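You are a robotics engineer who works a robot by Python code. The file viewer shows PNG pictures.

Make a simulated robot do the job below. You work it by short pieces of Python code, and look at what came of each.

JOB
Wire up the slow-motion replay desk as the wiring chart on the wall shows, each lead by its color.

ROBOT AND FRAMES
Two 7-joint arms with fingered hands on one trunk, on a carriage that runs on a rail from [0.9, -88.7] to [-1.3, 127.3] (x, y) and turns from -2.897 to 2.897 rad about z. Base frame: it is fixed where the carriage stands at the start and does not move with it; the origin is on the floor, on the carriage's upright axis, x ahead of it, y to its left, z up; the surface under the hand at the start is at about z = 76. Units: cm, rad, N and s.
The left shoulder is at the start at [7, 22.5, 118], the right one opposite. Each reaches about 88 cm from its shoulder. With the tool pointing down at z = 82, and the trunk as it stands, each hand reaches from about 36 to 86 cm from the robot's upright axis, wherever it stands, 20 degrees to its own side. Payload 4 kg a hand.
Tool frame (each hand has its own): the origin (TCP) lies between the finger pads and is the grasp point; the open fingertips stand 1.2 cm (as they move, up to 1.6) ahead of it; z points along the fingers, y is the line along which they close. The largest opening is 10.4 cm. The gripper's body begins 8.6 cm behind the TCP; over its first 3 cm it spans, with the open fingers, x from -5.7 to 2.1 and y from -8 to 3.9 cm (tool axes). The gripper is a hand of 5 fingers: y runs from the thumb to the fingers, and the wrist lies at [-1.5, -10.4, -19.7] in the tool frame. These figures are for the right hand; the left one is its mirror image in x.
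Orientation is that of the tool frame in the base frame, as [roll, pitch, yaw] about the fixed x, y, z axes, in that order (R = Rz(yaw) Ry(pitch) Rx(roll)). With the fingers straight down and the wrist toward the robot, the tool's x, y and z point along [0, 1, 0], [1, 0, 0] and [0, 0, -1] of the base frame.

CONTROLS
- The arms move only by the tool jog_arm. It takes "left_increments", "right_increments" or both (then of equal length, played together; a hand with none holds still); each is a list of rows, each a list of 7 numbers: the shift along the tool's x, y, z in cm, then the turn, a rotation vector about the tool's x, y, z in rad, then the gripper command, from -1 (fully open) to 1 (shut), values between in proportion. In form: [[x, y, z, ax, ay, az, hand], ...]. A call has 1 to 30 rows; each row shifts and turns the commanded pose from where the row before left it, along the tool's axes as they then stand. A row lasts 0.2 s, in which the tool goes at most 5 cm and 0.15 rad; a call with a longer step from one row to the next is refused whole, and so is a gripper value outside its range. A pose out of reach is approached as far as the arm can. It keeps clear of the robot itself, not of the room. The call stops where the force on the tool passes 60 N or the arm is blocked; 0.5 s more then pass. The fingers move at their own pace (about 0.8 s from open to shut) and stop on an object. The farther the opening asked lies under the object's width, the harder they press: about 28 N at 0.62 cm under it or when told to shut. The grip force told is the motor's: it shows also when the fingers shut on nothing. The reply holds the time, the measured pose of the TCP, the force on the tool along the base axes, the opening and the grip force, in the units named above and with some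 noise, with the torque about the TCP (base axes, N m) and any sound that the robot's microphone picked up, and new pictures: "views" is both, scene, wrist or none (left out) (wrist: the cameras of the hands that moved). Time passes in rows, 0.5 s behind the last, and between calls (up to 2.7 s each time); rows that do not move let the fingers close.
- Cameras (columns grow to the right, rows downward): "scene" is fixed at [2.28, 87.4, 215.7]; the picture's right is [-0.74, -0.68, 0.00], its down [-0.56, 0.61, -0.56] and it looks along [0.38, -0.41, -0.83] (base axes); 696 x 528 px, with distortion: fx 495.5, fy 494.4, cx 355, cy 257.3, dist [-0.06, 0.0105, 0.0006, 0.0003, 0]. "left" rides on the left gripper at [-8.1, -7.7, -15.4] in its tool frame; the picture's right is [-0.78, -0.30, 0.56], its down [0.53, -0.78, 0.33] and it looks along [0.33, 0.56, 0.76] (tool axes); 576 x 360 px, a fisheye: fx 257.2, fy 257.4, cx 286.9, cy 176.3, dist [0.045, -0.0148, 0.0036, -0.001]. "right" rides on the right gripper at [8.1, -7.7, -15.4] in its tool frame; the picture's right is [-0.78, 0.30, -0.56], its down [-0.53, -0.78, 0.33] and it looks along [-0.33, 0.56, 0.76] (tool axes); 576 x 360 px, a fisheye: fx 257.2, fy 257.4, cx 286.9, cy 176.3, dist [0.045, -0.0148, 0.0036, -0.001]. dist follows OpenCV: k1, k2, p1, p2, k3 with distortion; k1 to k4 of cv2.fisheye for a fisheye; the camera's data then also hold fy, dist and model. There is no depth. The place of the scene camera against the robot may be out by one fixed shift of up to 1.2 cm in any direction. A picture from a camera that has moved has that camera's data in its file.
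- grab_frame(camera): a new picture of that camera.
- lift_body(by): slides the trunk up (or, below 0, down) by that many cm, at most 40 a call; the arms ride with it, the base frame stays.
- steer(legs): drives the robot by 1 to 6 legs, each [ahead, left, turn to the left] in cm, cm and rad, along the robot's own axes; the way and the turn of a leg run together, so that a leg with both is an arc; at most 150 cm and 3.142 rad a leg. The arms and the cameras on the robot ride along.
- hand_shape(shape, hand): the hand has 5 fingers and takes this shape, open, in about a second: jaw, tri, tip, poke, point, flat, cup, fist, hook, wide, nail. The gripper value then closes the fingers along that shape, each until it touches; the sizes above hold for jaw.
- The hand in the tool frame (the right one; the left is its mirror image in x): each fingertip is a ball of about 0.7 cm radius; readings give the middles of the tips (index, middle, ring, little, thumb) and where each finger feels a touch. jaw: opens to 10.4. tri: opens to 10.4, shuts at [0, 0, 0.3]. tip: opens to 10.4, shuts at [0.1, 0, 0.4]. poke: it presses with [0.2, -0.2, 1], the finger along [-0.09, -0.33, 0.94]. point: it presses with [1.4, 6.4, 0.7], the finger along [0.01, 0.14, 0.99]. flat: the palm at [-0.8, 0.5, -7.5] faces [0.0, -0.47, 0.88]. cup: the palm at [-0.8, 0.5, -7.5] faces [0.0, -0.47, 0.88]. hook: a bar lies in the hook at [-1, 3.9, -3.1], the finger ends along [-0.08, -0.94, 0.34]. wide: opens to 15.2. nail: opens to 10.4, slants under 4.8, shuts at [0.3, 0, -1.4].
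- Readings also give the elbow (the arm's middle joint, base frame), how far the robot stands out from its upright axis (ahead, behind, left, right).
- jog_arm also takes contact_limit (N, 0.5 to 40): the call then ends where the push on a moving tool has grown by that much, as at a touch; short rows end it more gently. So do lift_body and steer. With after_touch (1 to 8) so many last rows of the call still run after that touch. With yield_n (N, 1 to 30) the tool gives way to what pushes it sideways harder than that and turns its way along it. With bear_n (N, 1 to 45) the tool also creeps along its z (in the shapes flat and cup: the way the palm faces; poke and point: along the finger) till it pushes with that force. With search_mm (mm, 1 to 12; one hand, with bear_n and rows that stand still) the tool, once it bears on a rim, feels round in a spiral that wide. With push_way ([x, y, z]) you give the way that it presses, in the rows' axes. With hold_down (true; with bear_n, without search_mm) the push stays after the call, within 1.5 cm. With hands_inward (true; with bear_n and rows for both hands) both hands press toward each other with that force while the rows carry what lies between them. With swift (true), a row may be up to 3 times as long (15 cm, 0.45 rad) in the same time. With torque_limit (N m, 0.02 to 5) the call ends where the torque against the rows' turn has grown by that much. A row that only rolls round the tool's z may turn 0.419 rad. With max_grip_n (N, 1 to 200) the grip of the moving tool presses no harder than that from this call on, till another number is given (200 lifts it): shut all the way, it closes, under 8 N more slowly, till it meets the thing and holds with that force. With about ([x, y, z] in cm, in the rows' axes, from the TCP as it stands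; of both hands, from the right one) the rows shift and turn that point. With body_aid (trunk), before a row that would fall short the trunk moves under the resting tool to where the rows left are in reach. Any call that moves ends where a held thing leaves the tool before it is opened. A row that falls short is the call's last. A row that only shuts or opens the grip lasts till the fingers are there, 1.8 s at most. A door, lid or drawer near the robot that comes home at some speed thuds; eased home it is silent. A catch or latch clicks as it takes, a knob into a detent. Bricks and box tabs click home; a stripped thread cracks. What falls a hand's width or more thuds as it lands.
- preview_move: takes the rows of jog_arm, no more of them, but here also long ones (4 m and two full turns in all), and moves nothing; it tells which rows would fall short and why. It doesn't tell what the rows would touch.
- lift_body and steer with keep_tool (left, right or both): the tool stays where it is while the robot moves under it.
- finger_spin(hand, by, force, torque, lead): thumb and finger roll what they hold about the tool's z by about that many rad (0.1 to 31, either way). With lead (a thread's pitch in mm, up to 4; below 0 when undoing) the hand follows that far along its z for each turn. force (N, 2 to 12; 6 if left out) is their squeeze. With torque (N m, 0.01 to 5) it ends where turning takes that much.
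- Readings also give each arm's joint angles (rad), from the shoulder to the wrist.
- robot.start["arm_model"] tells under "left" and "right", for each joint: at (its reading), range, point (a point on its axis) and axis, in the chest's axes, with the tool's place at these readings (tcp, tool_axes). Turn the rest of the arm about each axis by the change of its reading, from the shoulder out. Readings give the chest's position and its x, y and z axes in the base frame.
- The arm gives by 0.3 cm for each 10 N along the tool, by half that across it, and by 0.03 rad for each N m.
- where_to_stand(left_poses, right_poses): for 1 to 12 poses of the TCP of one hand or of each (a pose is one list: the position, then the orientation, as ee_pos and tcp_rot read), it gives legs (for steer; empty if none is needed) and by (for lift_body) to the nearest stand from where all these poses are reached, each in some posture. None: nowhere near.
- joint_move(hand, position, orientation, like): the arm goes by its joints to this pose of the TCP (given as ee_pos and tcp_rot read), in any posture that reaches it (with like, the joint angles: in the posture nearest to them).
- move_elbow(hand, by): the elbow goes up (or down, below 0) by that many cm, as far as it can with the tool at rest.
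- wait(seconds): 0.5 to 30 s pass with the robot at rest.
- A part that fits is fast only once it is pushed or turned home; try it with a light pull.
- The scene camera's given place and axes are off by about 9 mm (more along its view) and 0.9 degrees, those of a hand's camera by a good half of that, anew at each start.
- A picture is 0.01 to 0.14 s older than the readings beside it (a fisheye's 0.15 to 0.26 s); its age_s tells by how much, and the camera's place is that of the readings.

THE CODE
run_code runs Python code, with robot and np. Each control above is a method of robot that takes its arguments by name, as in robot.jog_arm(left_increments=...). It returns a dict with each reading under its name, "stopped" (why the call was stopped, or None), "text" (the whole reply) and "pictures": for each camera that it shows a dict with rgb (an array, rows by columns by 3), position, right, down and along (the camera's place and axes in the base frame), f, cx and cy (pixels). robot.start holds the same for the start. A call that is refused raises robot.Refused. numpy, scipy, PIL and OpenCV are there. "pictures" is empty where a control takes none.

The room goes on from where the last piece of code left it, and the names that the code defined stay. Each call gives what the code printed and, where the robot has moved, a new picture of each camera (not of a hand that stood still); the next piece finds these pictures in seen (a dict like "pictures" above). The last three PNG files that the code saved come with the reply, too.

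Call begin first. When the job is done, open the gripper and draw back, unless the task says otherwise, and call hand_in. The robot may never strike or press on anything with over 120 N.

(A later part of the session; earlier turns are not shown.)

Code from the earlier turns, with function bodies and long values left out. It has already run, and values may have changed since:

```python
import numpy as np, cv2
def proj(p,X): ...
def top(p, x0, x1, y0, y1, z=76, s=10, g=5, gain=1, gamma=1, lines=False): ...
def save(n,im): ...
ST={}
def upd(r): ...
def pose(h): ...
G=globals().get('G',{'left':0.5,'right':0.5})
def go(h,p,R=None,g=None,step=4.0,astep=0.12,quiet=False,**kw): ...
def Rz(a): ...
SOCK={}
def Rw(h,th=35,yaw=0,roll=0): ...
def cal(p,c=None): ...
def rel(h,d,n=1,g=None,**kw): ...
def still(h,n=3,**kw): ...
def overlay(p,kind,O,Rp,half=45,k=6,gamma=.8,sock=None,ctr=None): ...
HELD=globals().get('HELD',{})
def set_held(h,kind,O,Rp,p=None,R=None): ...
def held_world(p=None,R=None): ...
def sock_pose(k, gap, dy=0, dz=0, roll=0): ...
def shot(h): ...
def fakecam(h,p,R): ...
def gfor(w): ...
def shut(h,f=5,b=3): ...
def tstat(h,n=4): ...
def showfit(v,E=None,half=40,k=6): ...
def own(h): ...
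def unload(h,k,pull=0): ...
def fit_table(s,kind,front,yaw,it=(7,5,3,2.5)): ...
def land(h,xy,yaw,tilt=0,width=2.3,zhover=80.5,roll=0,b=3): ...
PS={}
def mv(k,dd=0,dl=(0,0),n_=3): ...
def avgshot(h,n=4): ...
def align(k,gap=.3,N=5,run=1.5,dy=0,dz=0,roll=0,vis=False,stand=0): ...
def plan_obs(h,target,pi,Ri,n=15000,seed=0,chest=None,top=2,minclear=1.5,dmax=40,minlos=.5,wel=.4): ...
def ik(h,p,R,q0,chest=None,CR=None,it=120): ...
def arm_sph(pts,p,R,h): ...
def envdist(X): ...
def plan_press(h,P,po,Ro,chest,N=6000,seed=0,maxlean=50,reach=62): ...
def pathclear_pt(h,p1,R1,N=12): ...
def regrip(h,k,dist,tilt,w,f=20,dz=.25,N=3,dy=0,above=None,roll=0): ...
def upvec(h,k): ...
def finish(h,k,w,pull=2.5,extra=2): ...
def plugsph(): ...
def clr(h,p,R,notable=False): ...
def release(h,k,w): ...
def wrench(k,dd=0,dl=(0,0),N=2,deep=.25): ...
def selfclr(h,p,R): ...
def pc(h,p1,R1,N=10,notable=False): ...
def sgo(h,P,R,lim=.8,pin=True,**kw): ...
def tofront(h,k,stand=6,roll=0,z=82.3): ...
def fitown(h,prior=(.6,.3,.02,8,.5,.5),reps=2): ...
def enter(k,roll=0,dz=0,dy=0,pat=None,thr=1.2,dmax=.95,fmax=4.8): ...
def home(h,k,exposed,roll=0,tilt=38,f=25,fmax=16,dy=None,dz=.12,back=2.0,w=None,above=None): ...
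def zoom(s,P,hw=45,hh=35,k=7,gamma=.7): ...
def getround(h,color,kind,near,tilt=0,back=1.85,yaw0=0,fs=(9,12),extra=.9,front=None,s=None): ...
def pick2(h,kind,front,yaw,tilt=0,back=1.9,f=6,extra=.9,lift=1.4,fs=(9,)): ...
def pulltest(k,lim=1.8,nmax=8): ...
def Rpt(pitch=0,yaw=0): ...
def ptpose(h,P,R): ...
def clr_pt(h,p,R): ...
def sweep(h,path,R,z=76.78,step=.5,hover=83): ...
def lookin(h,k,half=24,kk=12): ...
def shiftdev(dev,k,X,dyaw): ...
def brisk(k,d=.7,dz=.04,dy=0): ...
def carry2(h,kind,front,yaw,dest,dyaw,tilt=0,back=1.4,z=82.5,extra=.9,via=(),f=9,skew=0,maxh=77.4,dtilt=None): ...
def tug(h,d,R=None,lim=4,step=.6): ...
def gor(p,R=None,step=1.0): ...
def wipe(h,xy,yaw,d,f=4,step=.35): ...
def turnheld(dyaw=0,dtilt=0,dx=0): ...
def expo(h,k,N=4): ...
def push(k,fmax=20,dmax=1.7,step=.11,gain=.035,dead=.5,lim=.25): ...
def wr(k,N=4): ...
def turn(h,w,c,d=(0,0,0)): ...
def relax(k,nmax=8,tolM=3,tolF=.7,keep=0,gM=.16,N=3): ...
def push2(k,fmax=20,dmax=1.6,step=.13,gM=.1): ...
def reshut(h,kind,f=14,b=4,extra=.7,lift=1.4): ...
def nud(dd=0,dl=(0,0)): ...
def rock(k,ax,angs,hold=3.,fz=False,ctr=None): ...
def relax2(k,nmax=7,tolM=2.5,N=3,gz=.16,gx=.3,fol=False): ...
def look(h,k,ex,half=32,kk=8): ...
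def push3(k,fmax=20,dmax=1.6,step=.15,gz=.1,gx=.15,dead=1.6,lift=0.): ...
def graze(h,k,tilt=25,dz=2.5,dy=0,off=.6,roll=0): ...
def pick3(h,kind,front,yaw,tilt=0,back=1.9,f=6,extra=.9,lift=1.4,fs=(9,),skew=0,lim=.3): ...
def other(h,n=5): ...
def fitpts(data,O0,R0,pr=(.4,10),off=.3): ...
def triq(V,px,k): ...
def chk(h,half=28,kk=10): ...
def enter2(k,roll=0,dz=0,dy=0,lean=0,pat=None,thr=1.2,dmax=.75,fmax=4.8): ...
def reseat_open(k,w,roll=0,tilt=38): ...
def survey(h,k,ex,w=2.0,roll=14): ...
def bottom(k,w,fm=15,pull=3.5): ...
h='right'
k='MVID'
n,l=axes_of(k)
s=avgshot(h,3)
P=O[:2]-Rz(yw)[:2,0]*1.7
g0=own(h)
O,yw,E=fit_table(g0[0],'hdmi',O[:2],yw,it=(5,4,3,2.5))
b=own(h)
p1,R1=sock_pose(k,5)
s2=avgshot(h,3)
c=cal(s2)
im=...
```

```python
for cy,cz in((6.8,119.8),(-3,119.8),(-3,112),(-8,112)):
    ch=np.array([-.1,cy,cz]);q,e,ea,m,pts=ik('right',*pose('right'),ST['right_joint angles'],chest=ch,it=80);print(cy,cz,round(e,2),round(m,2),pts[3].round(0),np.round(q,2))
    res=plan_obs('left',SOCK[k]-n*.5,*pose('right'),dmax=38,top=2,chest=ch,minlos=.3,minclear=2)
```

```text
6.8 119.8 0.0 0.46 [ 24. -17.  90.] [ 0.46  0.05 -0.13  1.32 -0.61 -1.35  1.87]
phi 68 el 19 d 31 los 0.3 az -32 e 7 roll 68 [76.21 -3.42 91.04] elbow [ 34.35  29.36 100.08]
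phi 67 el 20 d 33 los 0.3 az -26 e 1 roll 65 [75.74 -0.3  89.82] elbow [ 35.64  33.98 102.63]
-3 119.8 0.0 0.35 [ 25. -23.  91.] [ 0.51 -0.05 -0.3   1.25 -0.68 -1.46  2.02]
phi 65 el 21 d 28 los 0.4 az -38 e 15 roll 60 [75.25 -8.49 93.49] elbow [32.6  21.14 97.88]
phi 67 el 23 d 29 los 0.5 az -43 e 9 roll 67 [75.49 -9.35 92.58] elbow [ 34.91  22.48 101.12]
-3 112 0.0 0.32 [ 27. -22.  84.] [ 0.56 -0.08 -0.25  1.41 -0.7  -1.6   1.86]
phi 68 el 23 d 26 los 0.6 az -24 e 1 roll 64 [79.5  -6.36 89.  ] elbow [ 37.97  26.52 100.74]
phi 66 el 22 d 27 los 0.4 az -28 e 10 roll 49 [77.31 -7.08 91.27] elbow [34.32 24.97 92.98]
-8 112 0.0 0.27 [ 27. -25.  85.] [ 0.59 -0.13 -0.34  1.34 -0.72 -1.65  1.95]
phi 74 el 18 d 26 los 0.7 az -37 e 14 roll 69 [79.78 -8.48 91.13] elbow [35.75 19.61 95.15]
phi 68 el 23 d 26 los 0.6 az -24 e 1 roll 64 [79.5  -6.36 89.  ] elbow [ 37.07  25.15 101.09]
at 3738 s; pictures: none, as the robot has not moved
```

```python
def plugimg(h):
    a=avgshot(h,2)['rgb'].astype(np.float32);u,v=proj(fakecam(h,*pose(h)),held_world(*pose(h))[0]-held_world(*pose(h))[1][:,0]*.55);u,v=int(round(u)),int(round(v));return a,(u,v)
def slip(a0,a1,uv,hw=(8,15)):
    u,v=uv;f=lambda a:cv2.resize(a,None,fx=4,fy=4,interpolation=cv2.INTER_CUBIC)
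    ch=lambda a:(a/(a.sum(2,keepdims=True)+30))
    T=f(ch(a0)[v-hw[1]:v+hw[1],u-hw[0]:u+hw[0]]);I=f(ch(a1)[v-hw[1]-6:v+hw[1]+6,u-hw[0]-6:u+hw[0]+6])
    m=cv2.matchTemplate(I,T,cv2.TM_SQDIFF);j,i=np.unravel_index(m.argmin(),m.shape);return np.array([i,j])/4-6
import cv2
def probe2(k,pat,thr=.9,step=.045,deep=.13,face=None,first=.12):
    h=HELD['h'];a0,uv=plugimg(h);PS['F0']=mv(k,0,n_=6);F0=PS['F0']*[0,1,1];rec=[]
    for o in pat:
        o=np.array(o,float)
        if np.abs(o-PS['lat']).max()>1e-6: mv(k,0,o-PS['lat'],2)
        while True:
            F=mv(k,step)-F0
            if thr*.6<-F[0]<thr*1.4: F=(F+mv(k,0)-F0)/2
            if -F[0]>thr or np.hypot(*F[1:])>1.3 or PS['d']>(face if face is not None else 0)+.45: break
        dc=PS['d']+F[0]/25;sl=slip(a0,plugimg(h)[0],uv);print(o,'touch at %.2f'%dc,F.round(1),'slip',sl);rec.append(dc)
        if np.abs(sl).max()>1.6: print('slipped');return None
        if dc>(first if face is None else face+deep): return True
        face=dc if face is None else min(face,dc)*.5+.5*face
        mv(k,face-.13-PS['d'],n_=2)
    return False
RAY=lambda sg,ts:[(sg*.45*t,t) for t in ts]
ok=probe2(k,RAY(1,[0,.12,-.12,.24,-.24]),first=.08);print(ok,PS['d'],PS['lat']);save('a.png',lookin(h,k))
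```

```text
[0. 0.] touch at -0.04 [-1.   0.7 -0.2] slip [0.   0.25]
[0.05 0.12] touch at -0.03 [-1.  -0.3  0.1] slip [0.   0.25]
[-0.05 -0.12] touch at 0.03 [-1.8 -0.7  0.3] slip [-0.5  1. ]
[0.11 0.24] touch at -0.11 [-3.  -0.6 -0.3] slip [-1.75  1.25]
slipped
None 0.013221483069459222 [0.11 0.24]
at 3771 s; pictures: scene, right, a.png
```

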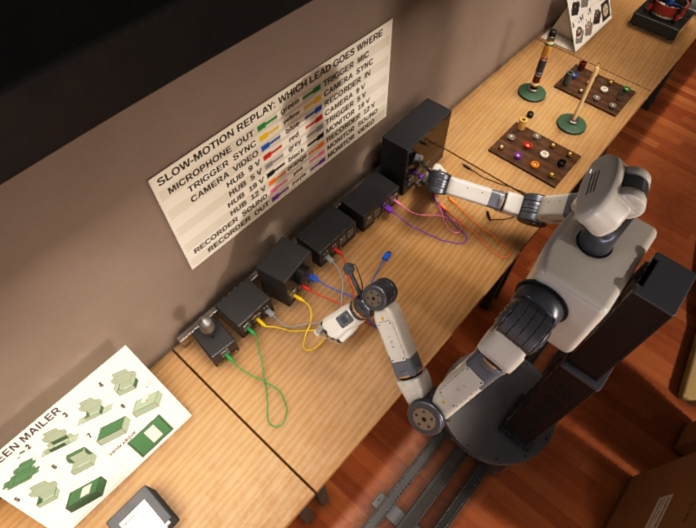

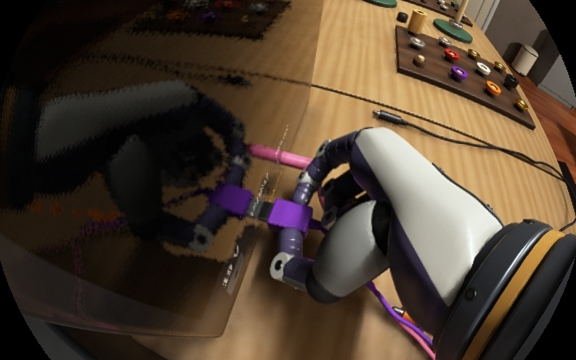

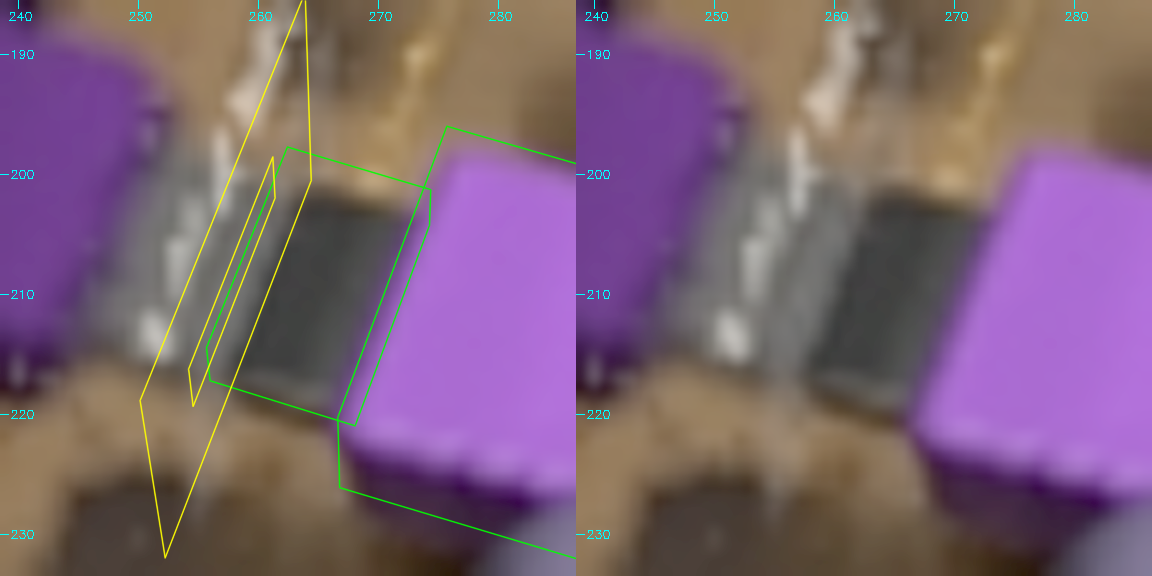

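```python
a0,uv=plugimg(h)
def nuds(dd=0,dl=(0,0)):
    F=mv(k,dd,dl);print('d %.2f dc %.2f'%(PS['d'],PS['d']+F[0]/25),PS['lat'].round(2),'F',F.round(1),'gf',ST[h+'_grip_force'],'slip',slip(a0,plugimg(h)[0],uv))
nuds(-.03);nuds(0,(-.04,-.09));nuds(0,(-.04,-.09));nuds(0,(-.04,-.09));nuds(.03,(0,-.06))
save('a.png',lookin(h,k))
```

```text
d -0.02 dc -0.02 [0.11 0.24] F [-0.1  0.4  0.2] gf 8.9 slip [ 0.   -0.25]
d -0.02 dc -0.02 [0.07 0.15] F [-0.   0.5  0.4] gf 9.6 slip [ 0.  -0.5]
d -0.02 dc -0.02 [0.03 0.06] F [-0.1  0.2  0.4] gf 9.8 slip [ 0.25 -0.75]
d -0.02 dc -0.01 [-0.01 -0.03] F [ 0.3 -0.1 -0.3] gf 10.2 slip [ 1.   -0.75]
d 0.01 dc 0.00 [-0.01 -0.09] F [-0.3  0.4 -0.2] gf 9.2 slip [ 1.   -0.75]
at 3775 s; pictures: scene, right, a.png
```

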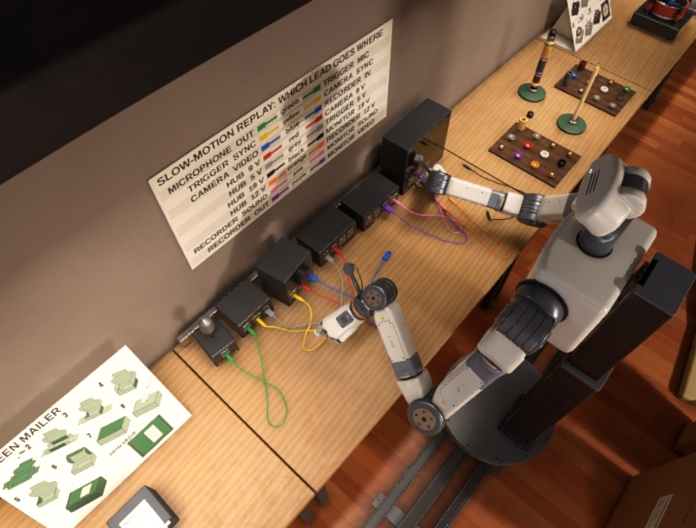

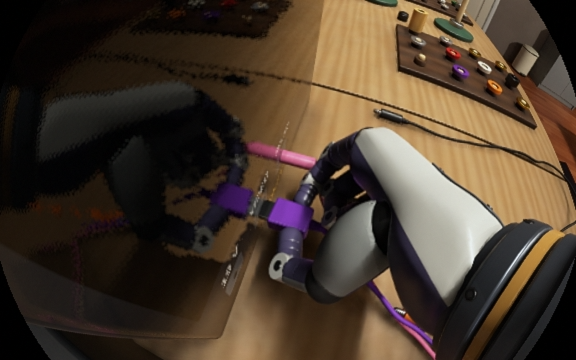

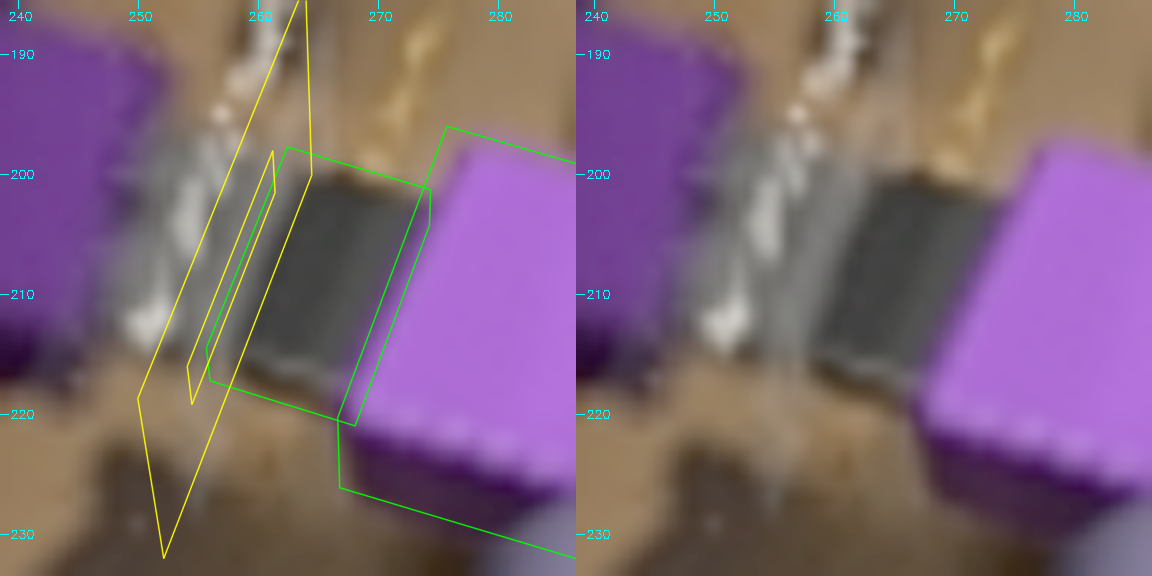

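```python
a0,uv=plugimg(h)
for i in range(8):
    F=PS['F'];nuds(.05,(float(np.clip(F[1]*.04*(abs(F[1])>.6),-.04,.04)),0));sl=slip(a0,plugimg(h)[0],uv)
    if -PS['F'][0]>4.3 or sl[1]>1.4: break
save('a.png',lookin(h,k));tstat(h,2)
```

```text
d 0.06 dc 0.05 [-0.01 -0.09] F [-0.4 -0.2 -0.3] gf 9.9 slip [0. 0.]
d 0.11 dc 0.12 [-0.01 -0.09] F [ 0.1 -0.2  0.2] gf 9.5 slip [0. 0.]
d 0.16 dc 0.14 [-0.01 -0.09] F [-0.7  0.2 -0. ] gf 9.2 slip [0.   0.25]
d 0.21 dc 0.17 [-0.01 -0.09] F [-1.1 -0.6  0.4] gf 9.6 slip [0.5 0. ]
d 0.26 dc 0.22 [-0.04 -0.09] F [-1.2 -0.9  0.6] gf 9.4 slip [0.25 0.  ]
d 0.31 dc 0.26 [-0.07 -0.09] F [-1.3  0.3  0.8] gf 9.2 slip [0.75 0.25]
d 0.36 dc 0.26 [-0.07 -0.09] F [-2.6  0.5  0.8] gf 20.7 slip [0.5 0.5]
d 0.41 dc 0.25 [-0.07 -0.09] F [-4.2 -0.2 -0.4] gf 21.4 slip [-0.25  0.75]
touch [ 0.34  0.95 -0.99  0.2  -1.11 -1.19] w,gf [ 1.43 21.05] tips [ 0.46  1.42 -1.25  0.33 -1.63 -1.53] others []
at 3784 s; pictures: scene, a.png
```

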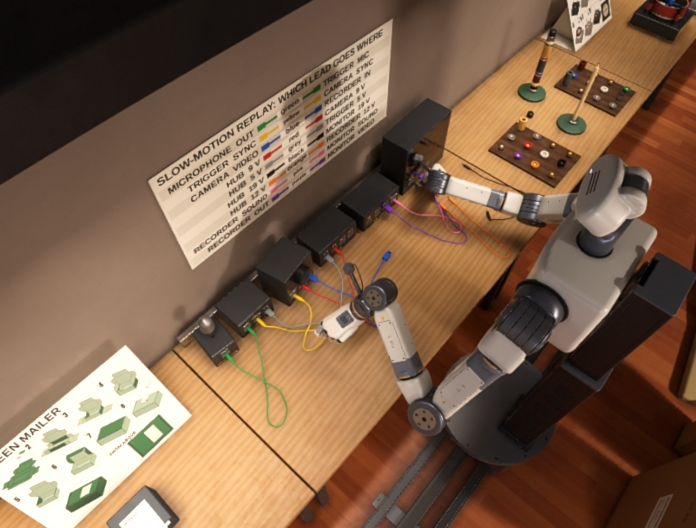

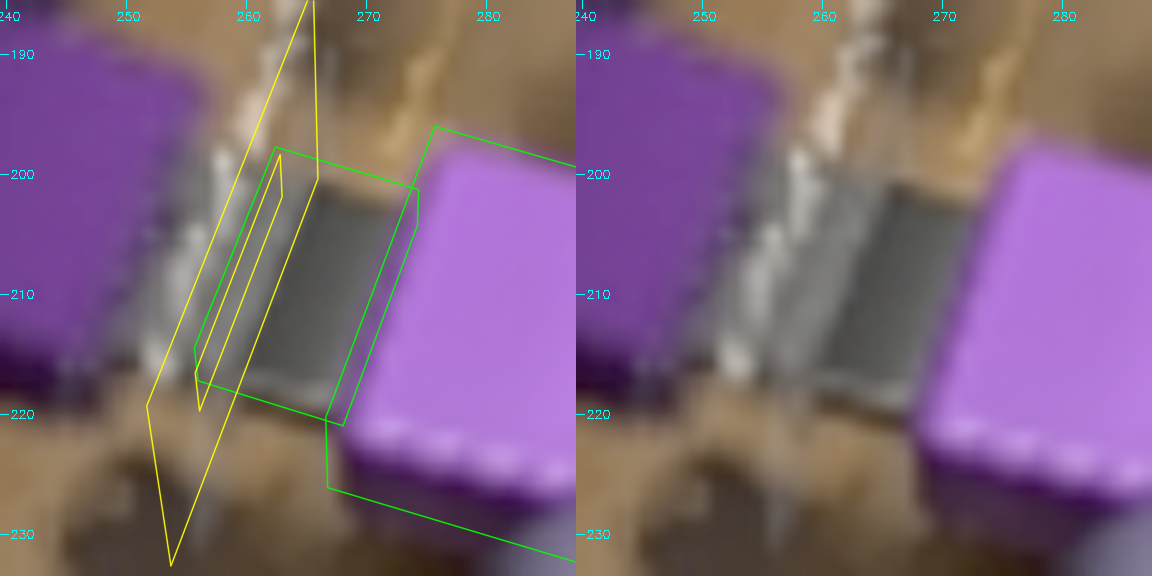

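```python
nuds(0,(0,-.05));rock(k,'roll',[2,0,-2,0],hold=5.)
print(slip(a0,plugimg(h)[0],uv),clr(h,*pose(h)))
for i in range(6):
    F=PS['F'];nuds(.08,(float(np.clip(F[1]*.03*(abs(F[1])>1),-.04,.04)),0));sl=slip(a0,plugimg(h)[0],uv)
    if -PS['F'][0]>8.5 or sl[1]>2.2 or PS.get('snap'): break
save('a.png',lookin(h,k));tstat(h,2);print(PS.get('snap'))
```

```text
d 0.41 dc 0.24 [-0.07 -0.14] F [-4.4 -0.9  0.1] gf 21.0 slip [-0.25  0.25]
roll 2 d 0.44 dc 0.11 [-0.11 -0.14] [-5.9 -0.2 -0.2] [-0.07, -0.07, 0.02]
roll 0 d 0.40 dc 0.10 [-0.11 -0.14] [-5.3  0.5  0.2] [-0.01, -0.05, 0.0]
roll -2 d 0.39 dc 0.19 [-0.09 -0.14] [-3.6  1.1 -0.1] [-0.01, -0.06, -0.01]
roll 0 d 0.44 dc 0.13 [-0.04 -0.14] [-5.7 -0.3 -0.2] [-0.08, -0.09, -0.03]
[-1.  0.] [(1.17, 'plug', 6), (1.3, 'M', 18)]
d 0.52 dc 0.24 [-0.04 -0.14] F [-7.  -0.4 -0.3] gf 20.8 slip [-1.  0.]
d 0.60 dc 0.28 [-0.04 -0.14] F [-8.   0.  -0.2] gf 20.7 slip [-0.75  0.25]
d 0.68 dc 0.34 [-0.04 -0.14] F [-8.7 -0.1  0.3] gf 20.9 slip [-0.5   0.25]
touch [ 0.33  0.95 -0.99  0.42 -1.09 -1.29] w,gf [ 1.44 21.4 ] tips [ 0.37  1.44 -1.3   0.55 -1.58 -1.51] others []
False
at 3794 s; pictures: scene, a.png
```

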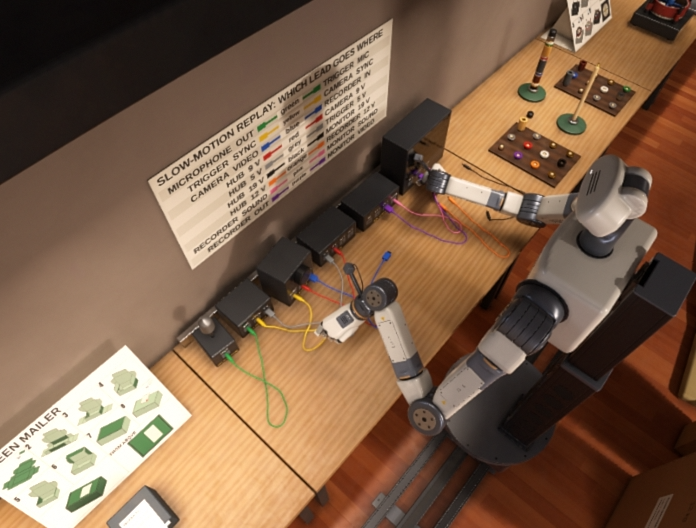

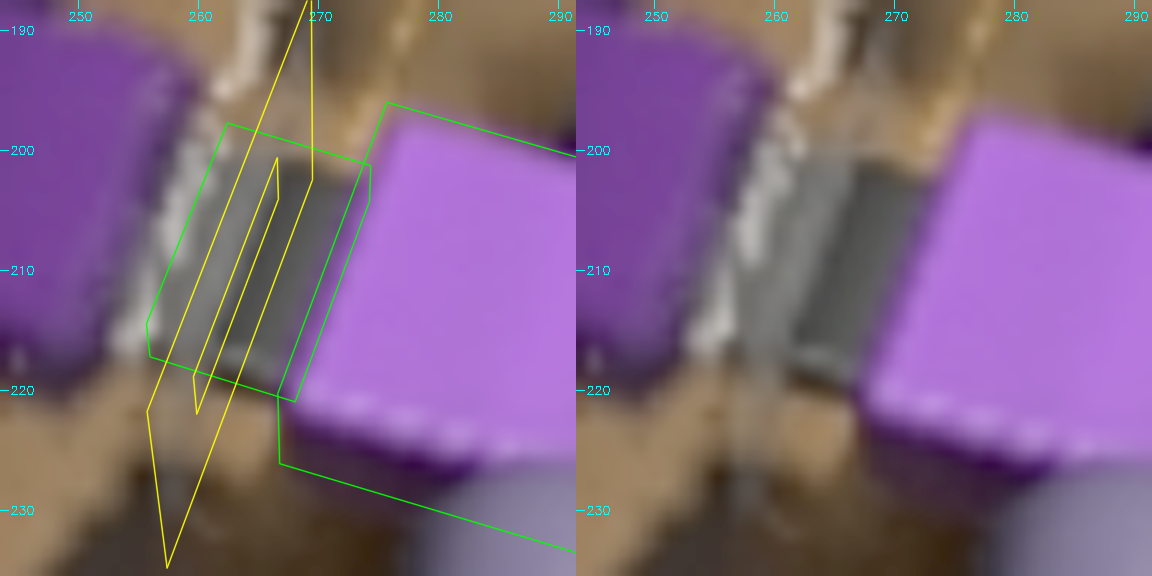

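```python
sn=push3(k,fmax=16,step=.12,dmax=1.0);print(sn,slip(a0,plugimg(h)[0],uv),clr(h,*pose(h)));save('a.png',lookin(h,k))
if not sn: unload(h,k)
```

```text
d 0.12 [-0.7  0. ] F [-8.4  0.4 -0.4] M [1. 2. 0.] w 1.43
d 0.24 [-0.7  0. ] F [-10.2   0.9   0.8] M [-1. -1.  5.] w 1.44
d 0.36 [-0.7  0.5] F [-11.    0.6   0.5] M [-1.  2. -1.] w 1.42
d 0.48 [-0.7  0.5] F [-8.8 -0.2  0.4] M [-1. -2. -1.] w 1.42
['heard: snap']
d 0.60 [-0.7  0.5] F [-9.3  0.8 -0.3] M [-2.  2.  2.] w 1.41
True [ 0.5 -0.5] [(0.7, 'M', 18), (1.19, 'plug', 6)]
at 3802 s; pictures: scene, right, a.png
```

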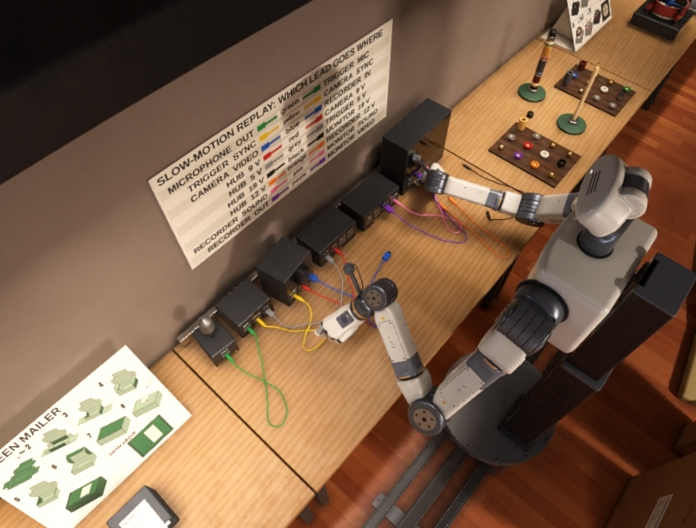

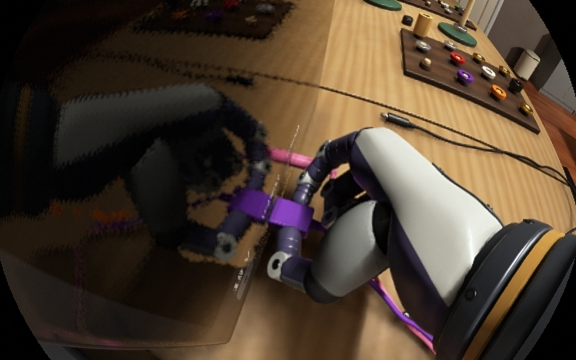

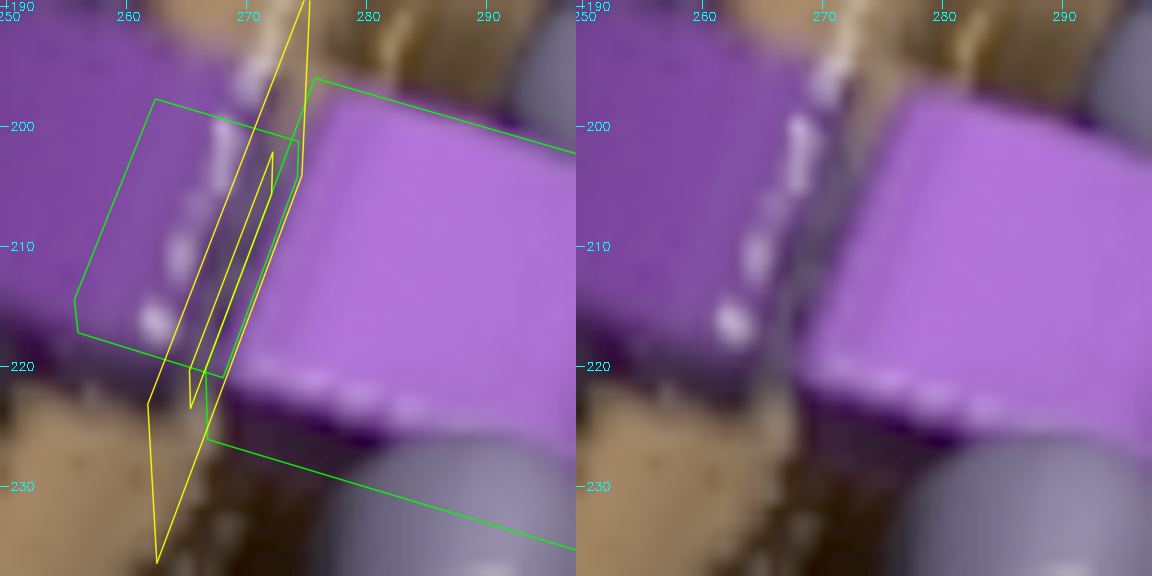

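```python
push3(k,fmax=13,step=.1,gx=0,dmax=.45);i1=lookin(h,k,kk=9);unload(h,k);unload(h,k,pull=2.5);unload(h,k);release(h,k,2.8)
G[h]=gfor(2.1);sgo(h,[52,-22,88],Rw(h,20,5));sgo(h,[46,-16,88],Rw(h,15,10));upd(robot.wait(seconds=.5));sa=avgshot(h,3)
save('a.png',i1);save('b.png',top(cal(sa),30,70,-34,2,z=76.4,s=22,g=2,gamma=.8));print(ST['right_joint angles'])
```

```text
d 0.10 [0. 0.] F [-9.8  0.9 -0.6] M [-1.  1.  1.] w 1.41
d 0.20 [0. 0.] F [-11.5   0.6  -0.5] M [-0. -1.  3.] w 1.41
d 0.30 [0.  0.3] F [-13.   -1.4  -1. ] M [-3.  1. -2.] w 1.41
force [-0.38  0.79 -0.52]
force [ 2.04  0.17 -0.44]
force [0.79 0.45 0.24]
[0.133, 0.04, -0.316, 2.14, -0.677, -2.014, 1.442]
at 3829 s; pictures: scene, right, a.png, b.png
```

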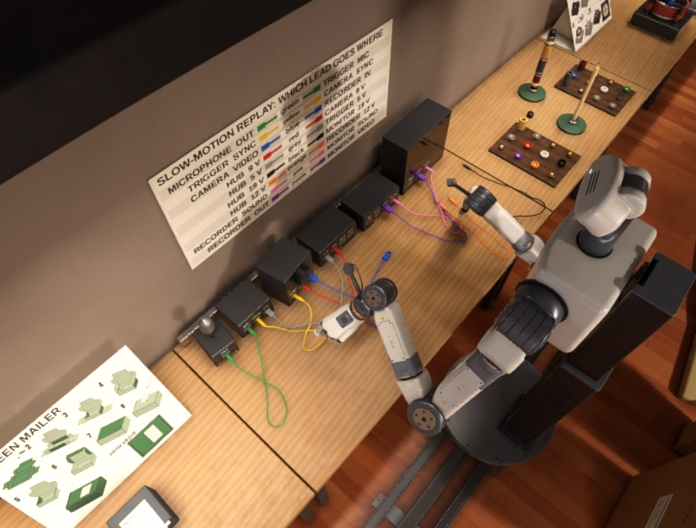

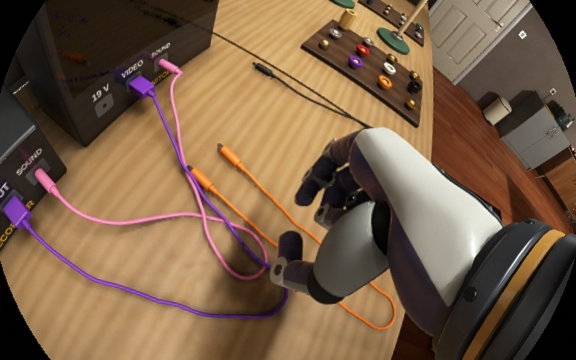

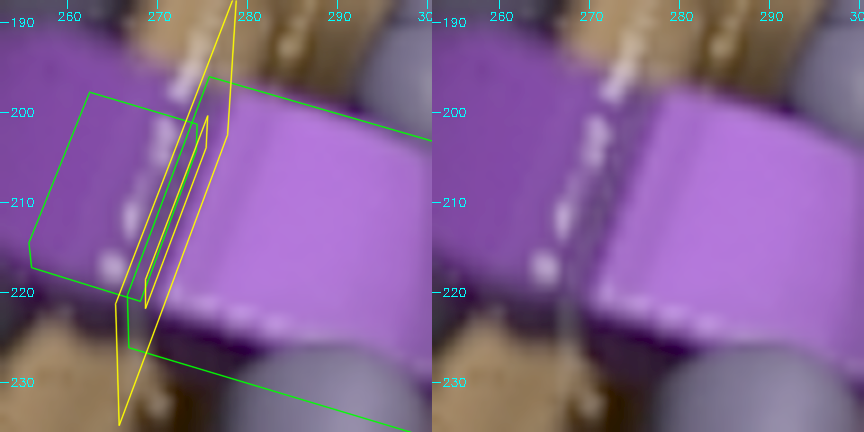

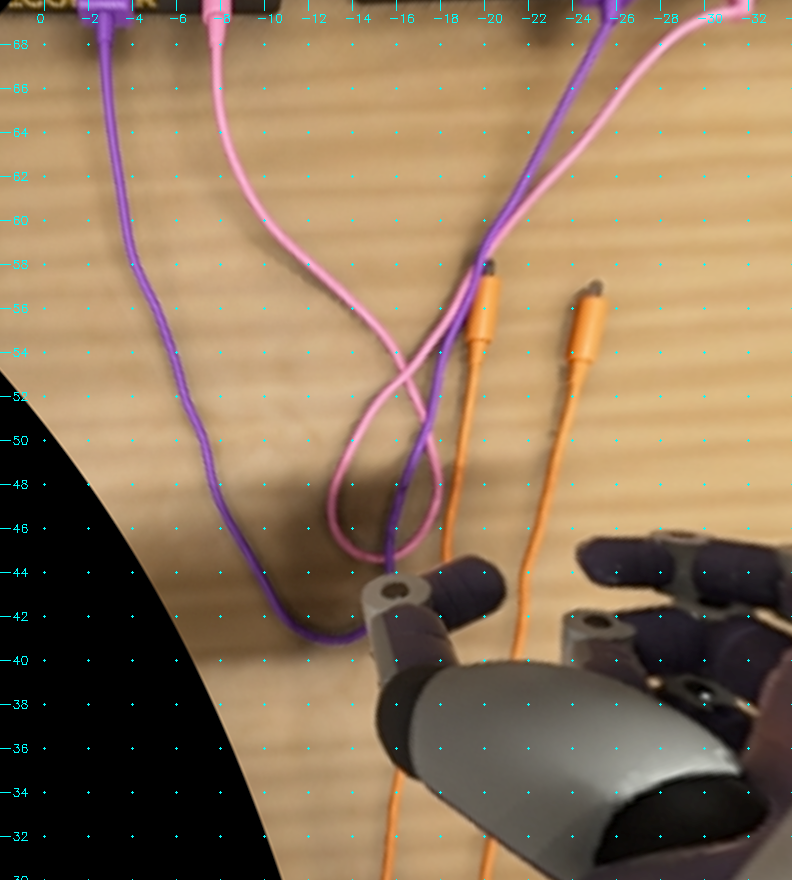

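```python
import inspect
s=shot('scene');save('a.png',cv2.resize(s['rgb'],None,fx=2,fy=2,interpolation=cv2.INTER_CUBIC))
```

```text
## blob (s, color, near, rad=4.5, z=76.5)
## set_held (h, kind, O, Rp, p=None, R=None)
## shut (h, f=5, b=3)
## grip (f, h=None)
## go (h, p, R=None, g=None, step=4.0, astep=0.12, quiet=False, **kw)
## top (p, x0, x1, y0, y1, z=76, s=10, g=5, gain=1, gamma=1, lines=False)
## crop (p, u0, v0, u1, v1, k=4, gain=1, gamma=1, g=20)
## own (h)
## overlay (p, kind, O, Rp, half=45, k=6, gamma=0.8, sock=None, ctr=None)
## showfit (v, E=None, half=40, k=6)
## save (n, im)
## sock_pose (k, gap, dy=0, dz=0, roll=0)
## mv (k, dd=0, dl=(0, 0), n_=3)
## raw (h, rows, **kw)
## row (h, d)
## jog (h, rows, quiet=False, **kw)
at 3829 s; pictures: a.png
```

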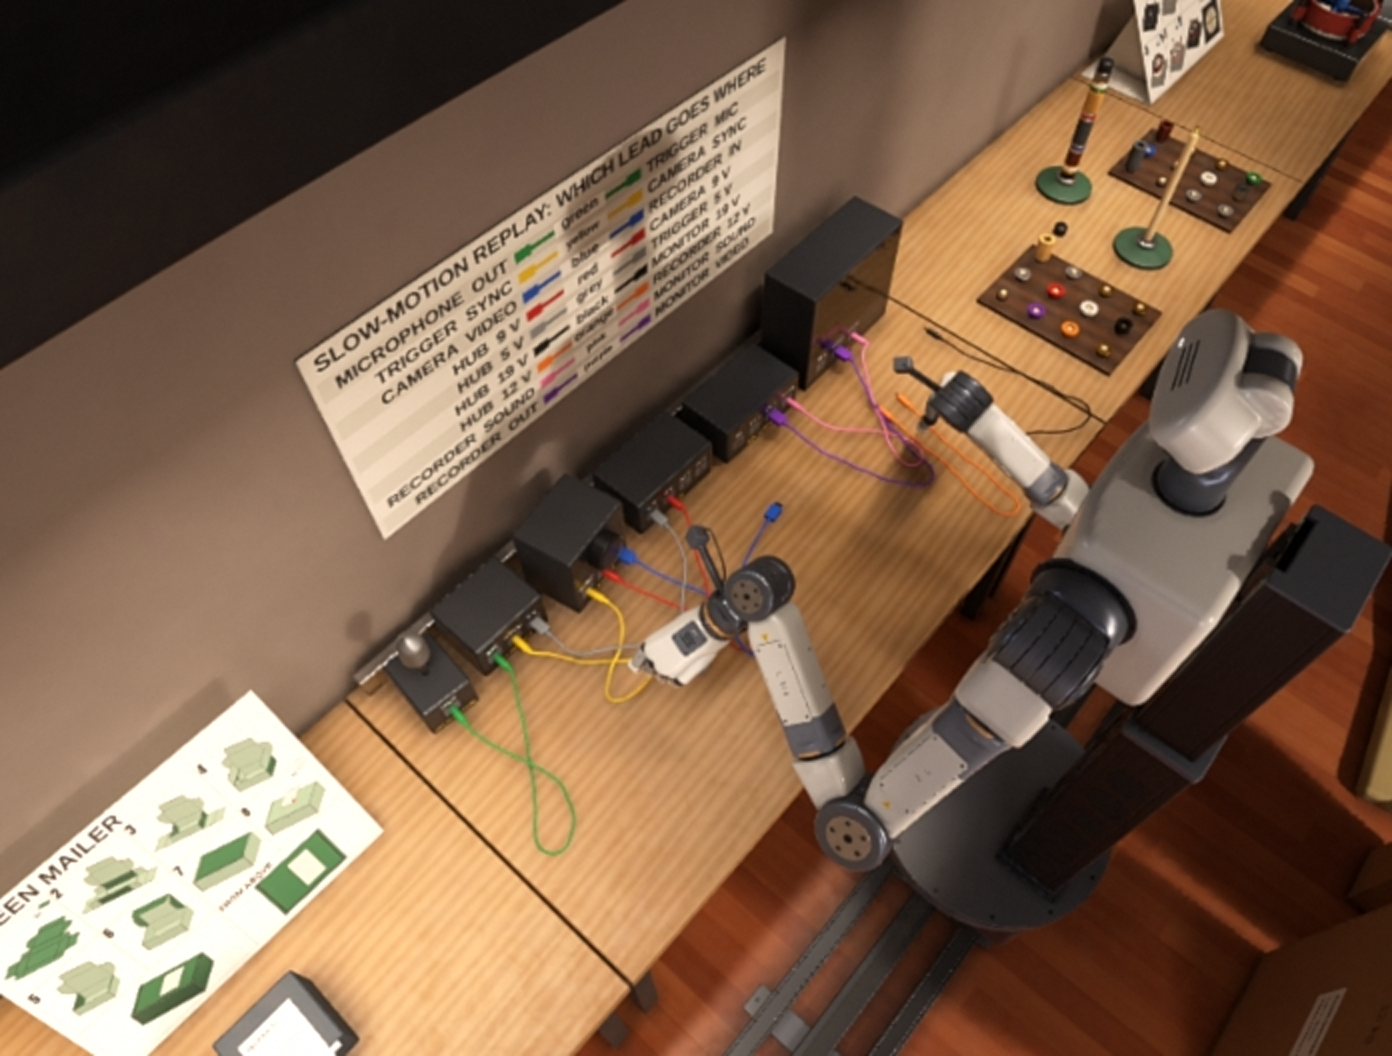

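```python
a=avgshot('right',3)
print(pose('right'),ST['right_joint angles'],ST['chest position'])
save('a.png',cv2.resize(a['rgb'],None,fx=2,fy=2,interpolation=cv2.INTER_CUBIC))
save('b.png',top(cal(a),35,72,-45,-5,z=76.5,s=22,g=5,gamma=.7))
```

```text
(array([ 46.04, -16.21,  86.44]), array([[ 0.95,  0.17,  0.26],
       [ 0.16, -0.99,  0.04],
       [ 0.26,  0.  , -0.97]])) [0.133, 0.04, -0.316, 2.14, -0.677, -2.014, 1.442] [-0.14, 6.29, 119.94]
at 3829 s; pictures: a.png, b.png
```

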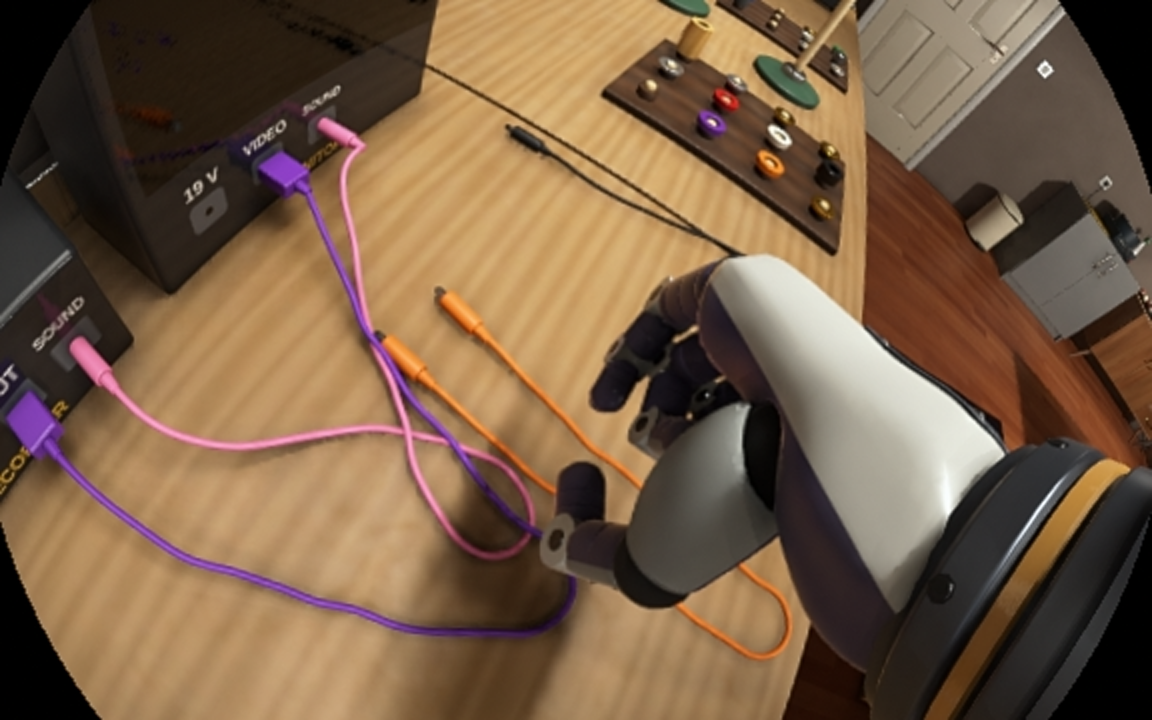

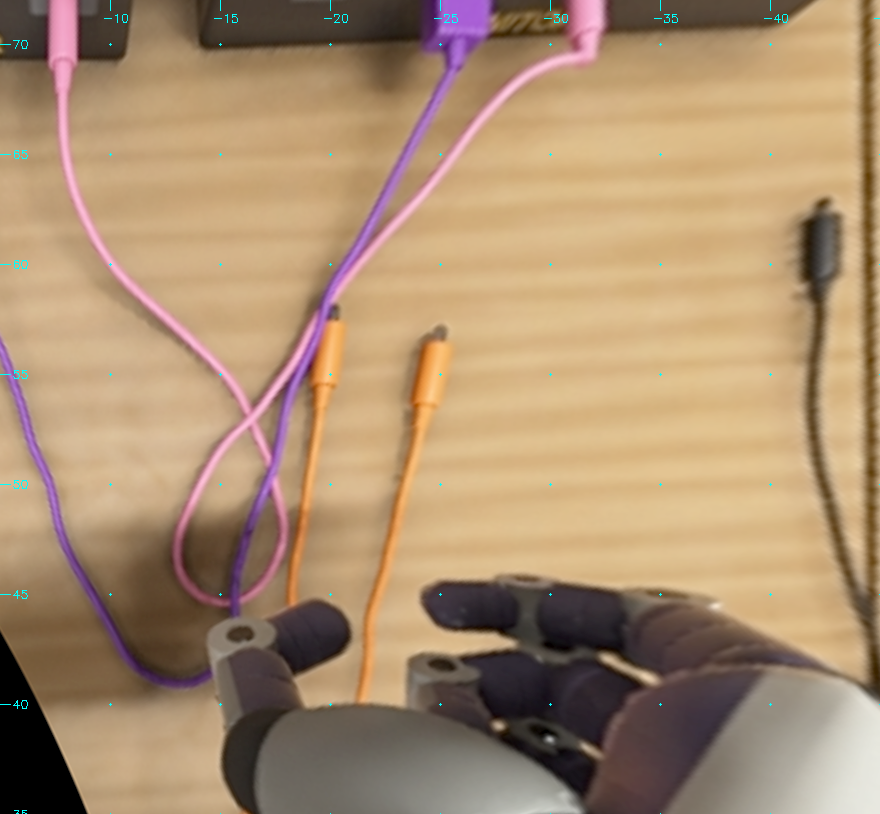

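```python
h='right'
for P in [(54.2,-22.1),(54.2,-27),(60.4,-23.6),(60,-19.3),(54,-13)]:
    for pit,yw in[(5,0),(5,30),(5,-30),(15,0),(15,30),(25,20)]:
        R=Rpt(pit,yw);p=ptpose(h,[*P,76.78],R);q,e,ea,m,pts=ik(h,p,R,ST[h+'_joint angles'])
        print(P,pit,yw,clr_pt(h,p,R),'ik %.2f m %.2f'%(e,m))
print(Rpt(5,0))
```

```text
(54.2, -22.1) 5 0 (11.23, 'plug', 0) ik 0.00 m 0.51
(54.2, -22.1) 5 30 (11.13, 'plug', 0) ik 0.00 m 0.73
(54.2, -22.1) 5 -30 (11.21, 'plug', 0) ik 0.00 m 0.50
(54.2, -22.1) 15 0 (11.55, 'plug', 0) ik 0.00 m 0.53
(54.2, -22.1) 15 30 (11.39, 'plug', 0) ik 0.00 m 0.77
(54.2, -22.1) 25 20 (11.75, 'plug', 0) ik 0.00 m 0.74
(54.2, -27) 5 0 (11.49, 'plug', 0) ik 0.00 m 0.56
(54.2, -27) 5 30 (11.38, 'plug', 0) ik 0.00 m 0.82
(54.2, -27) 5 -30 (11.46, 'plug', 0) ik 0.00 m 0.51
(54.2, -27) 15 0 (11.81, 'plug', 0) ik 0.00 m 0.58
(54.2, -27) 15 30 (11.64, 'plug', 0) ik 0.00 m 0.87
(54.2, -27) 25 20 (11.99, 'plug', 0) ik 0.00 m 0.82
(60.4, -23.6) 5 0 (5.01, 'plug', 0) ik 0.00 m 0.71
(60.4, -23.6) 5 30 (4.94, 'plug', 0) ik 0.00 m 0.96
(60.4, -23.6) 5 -30 (4.96, 'plug', 0) ik 0.00 m 0.65
(60.4, -23.6) 15 0 (5.34, 'plug', 0) ik 0.00 m 0.71
(60.4, -23.6) 15 30 (5.24, 'plug', 0) ik 0.00 m 0.99
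(60.4, -23.6) 25 20 (5.6, 'plug', 0) ik 0.00 m 0.93
(60, -19.3) 5 0 (6.68, 'plug', 0) ik 0.00 m 0.66
(60, -19.3) 5 30 (5.85, 'plug', 6) ik 0.00 m 0.88
(60, -19.3) 5 -30 (6.78, 'plug', 0) ik 0.00 m 0.60
(60, -19.3) 15 0 (6.96, 'plug', 0) ik 0.00 m 0.66
(60, -19.3) 15 30 (6.31, 'plug', 6) ik 0.00 m 0.90
(60, -19.3) 25 20 (6.97, 'plug', 0) ik 0.00 m 0.85
(54, -13) 5 0 (11.65, 'plug', 0) ik 0.00 m 0.47
(54, -13) 5 30 (11.69, 'plug', 0) ik 0.00 m 0.62
(54, -13) 5 -30 (11.49, 'plug', 0) ik 0.00 m 0.54
(54, -13) 15 0 (11.95, 'plug', 0) ik 0.00 m 0.48
(54, -13) 15 30 (12.01, 'plug', 0) ik 0.00 m 0.64
(54, -13) 25 20 (12.31, 'plug', 0) ik 0.00 m 0.63
[[ 0.    1.    0.09]
 [ 1.    0.    0.  ]
 [ 0.    0.09 -1.  ]]
at 3829 s; pictures: none, as the robot has not moved
```

```python
h='right'
rel(h,[0,0,4],n=2,quiet=True)
upd(robot.hand_shape(shape='point',hand=h));G[h]=-1.
sweep(h,[(54.3,-22.1),(54.3,-27.3)],Rpt(5,10))
sweep(h,[(60.5,-24.0),(60.2,-19.5),(58.3,-16.0),(55.5,-13.2)],Rpt(5,10))
rel(h,[-6,-8,4],n=4,quiet=True)
upd(robot.hand_shape(shape='nail',hand=h));G[h]=gfor(2.2)
R=Rw(h,15,10);sgo(h,[47,-19,87],R);upd(robot.wait(seconds=.5))
a=avgshot('right',3)
save('b.png',top(cal(a),35,72,-42,-2,z=76.5,s=22,g=5,gamma=.7))
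```

```text
right p=[ 48.27 -24.57  82.64] F=[ 0.4  0.1 -0.1] w=0.00 gf=0.0 err 0.31 cm 0.002 rad
landed [ 54.33 -22.1   76.67] True
end [ 54.42 -27.54  76.5 ]
landed [ 60.57 -24.08  76.49] True
end [ 55.6  -13.37  76.59]
at 3869 s; pictures: scene, right, b.png
```

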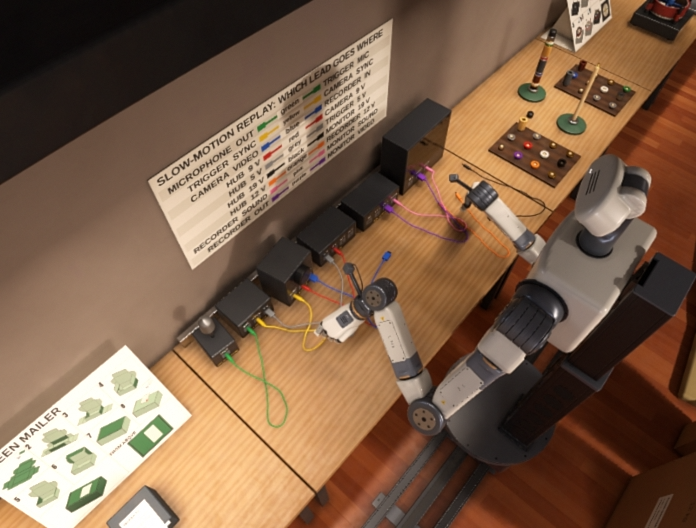

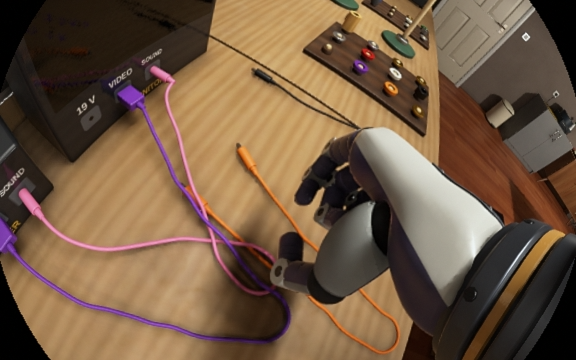

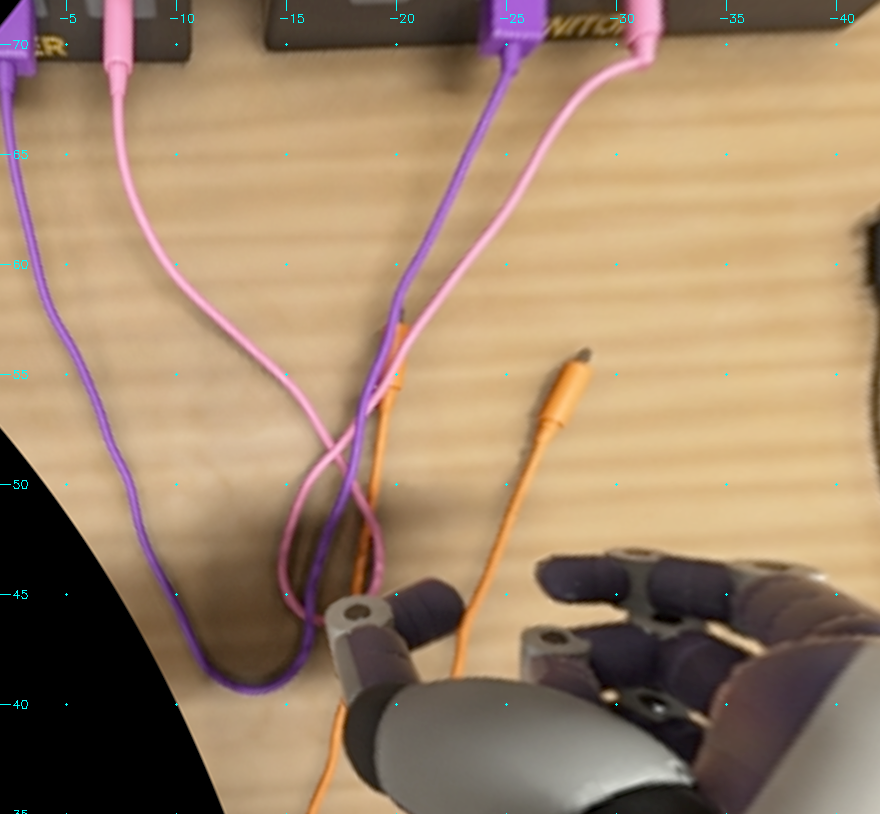

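```python
h='right';V=[a]
for P,R in(([56,-27,83],Rw(h,15,0)),([50,-29,82],Rw(h,10,45))):
    sgo(h,P,R,step=2);upd(robot.wait(seconds=.5));V.append(avgshot(h,3))
    print(cal(V[-1])['position'])
save('a.png',np.hstack([zoom(v,[53,-20,76.5],hw=90,hh=80,k=4) for v in V[1:]]))
save('b.png',np.hstack([top(cal(v),38,68,-32,-8,z=76.5,s=22,g=5,gamma=.7) for v in V[1:]]))
```

```text
right p=[ 55.93 -27.17  81.77] F=[ 0.  -0.7  0.1] w=2.23 gf=0.0 err 0.30 cm 0.006 rad
[ 59.81 -19.82  98.7 ]
[ 48.68 -19.9   97.07]
at 3874 s; pictures: scene, right, a.png, b.png
```

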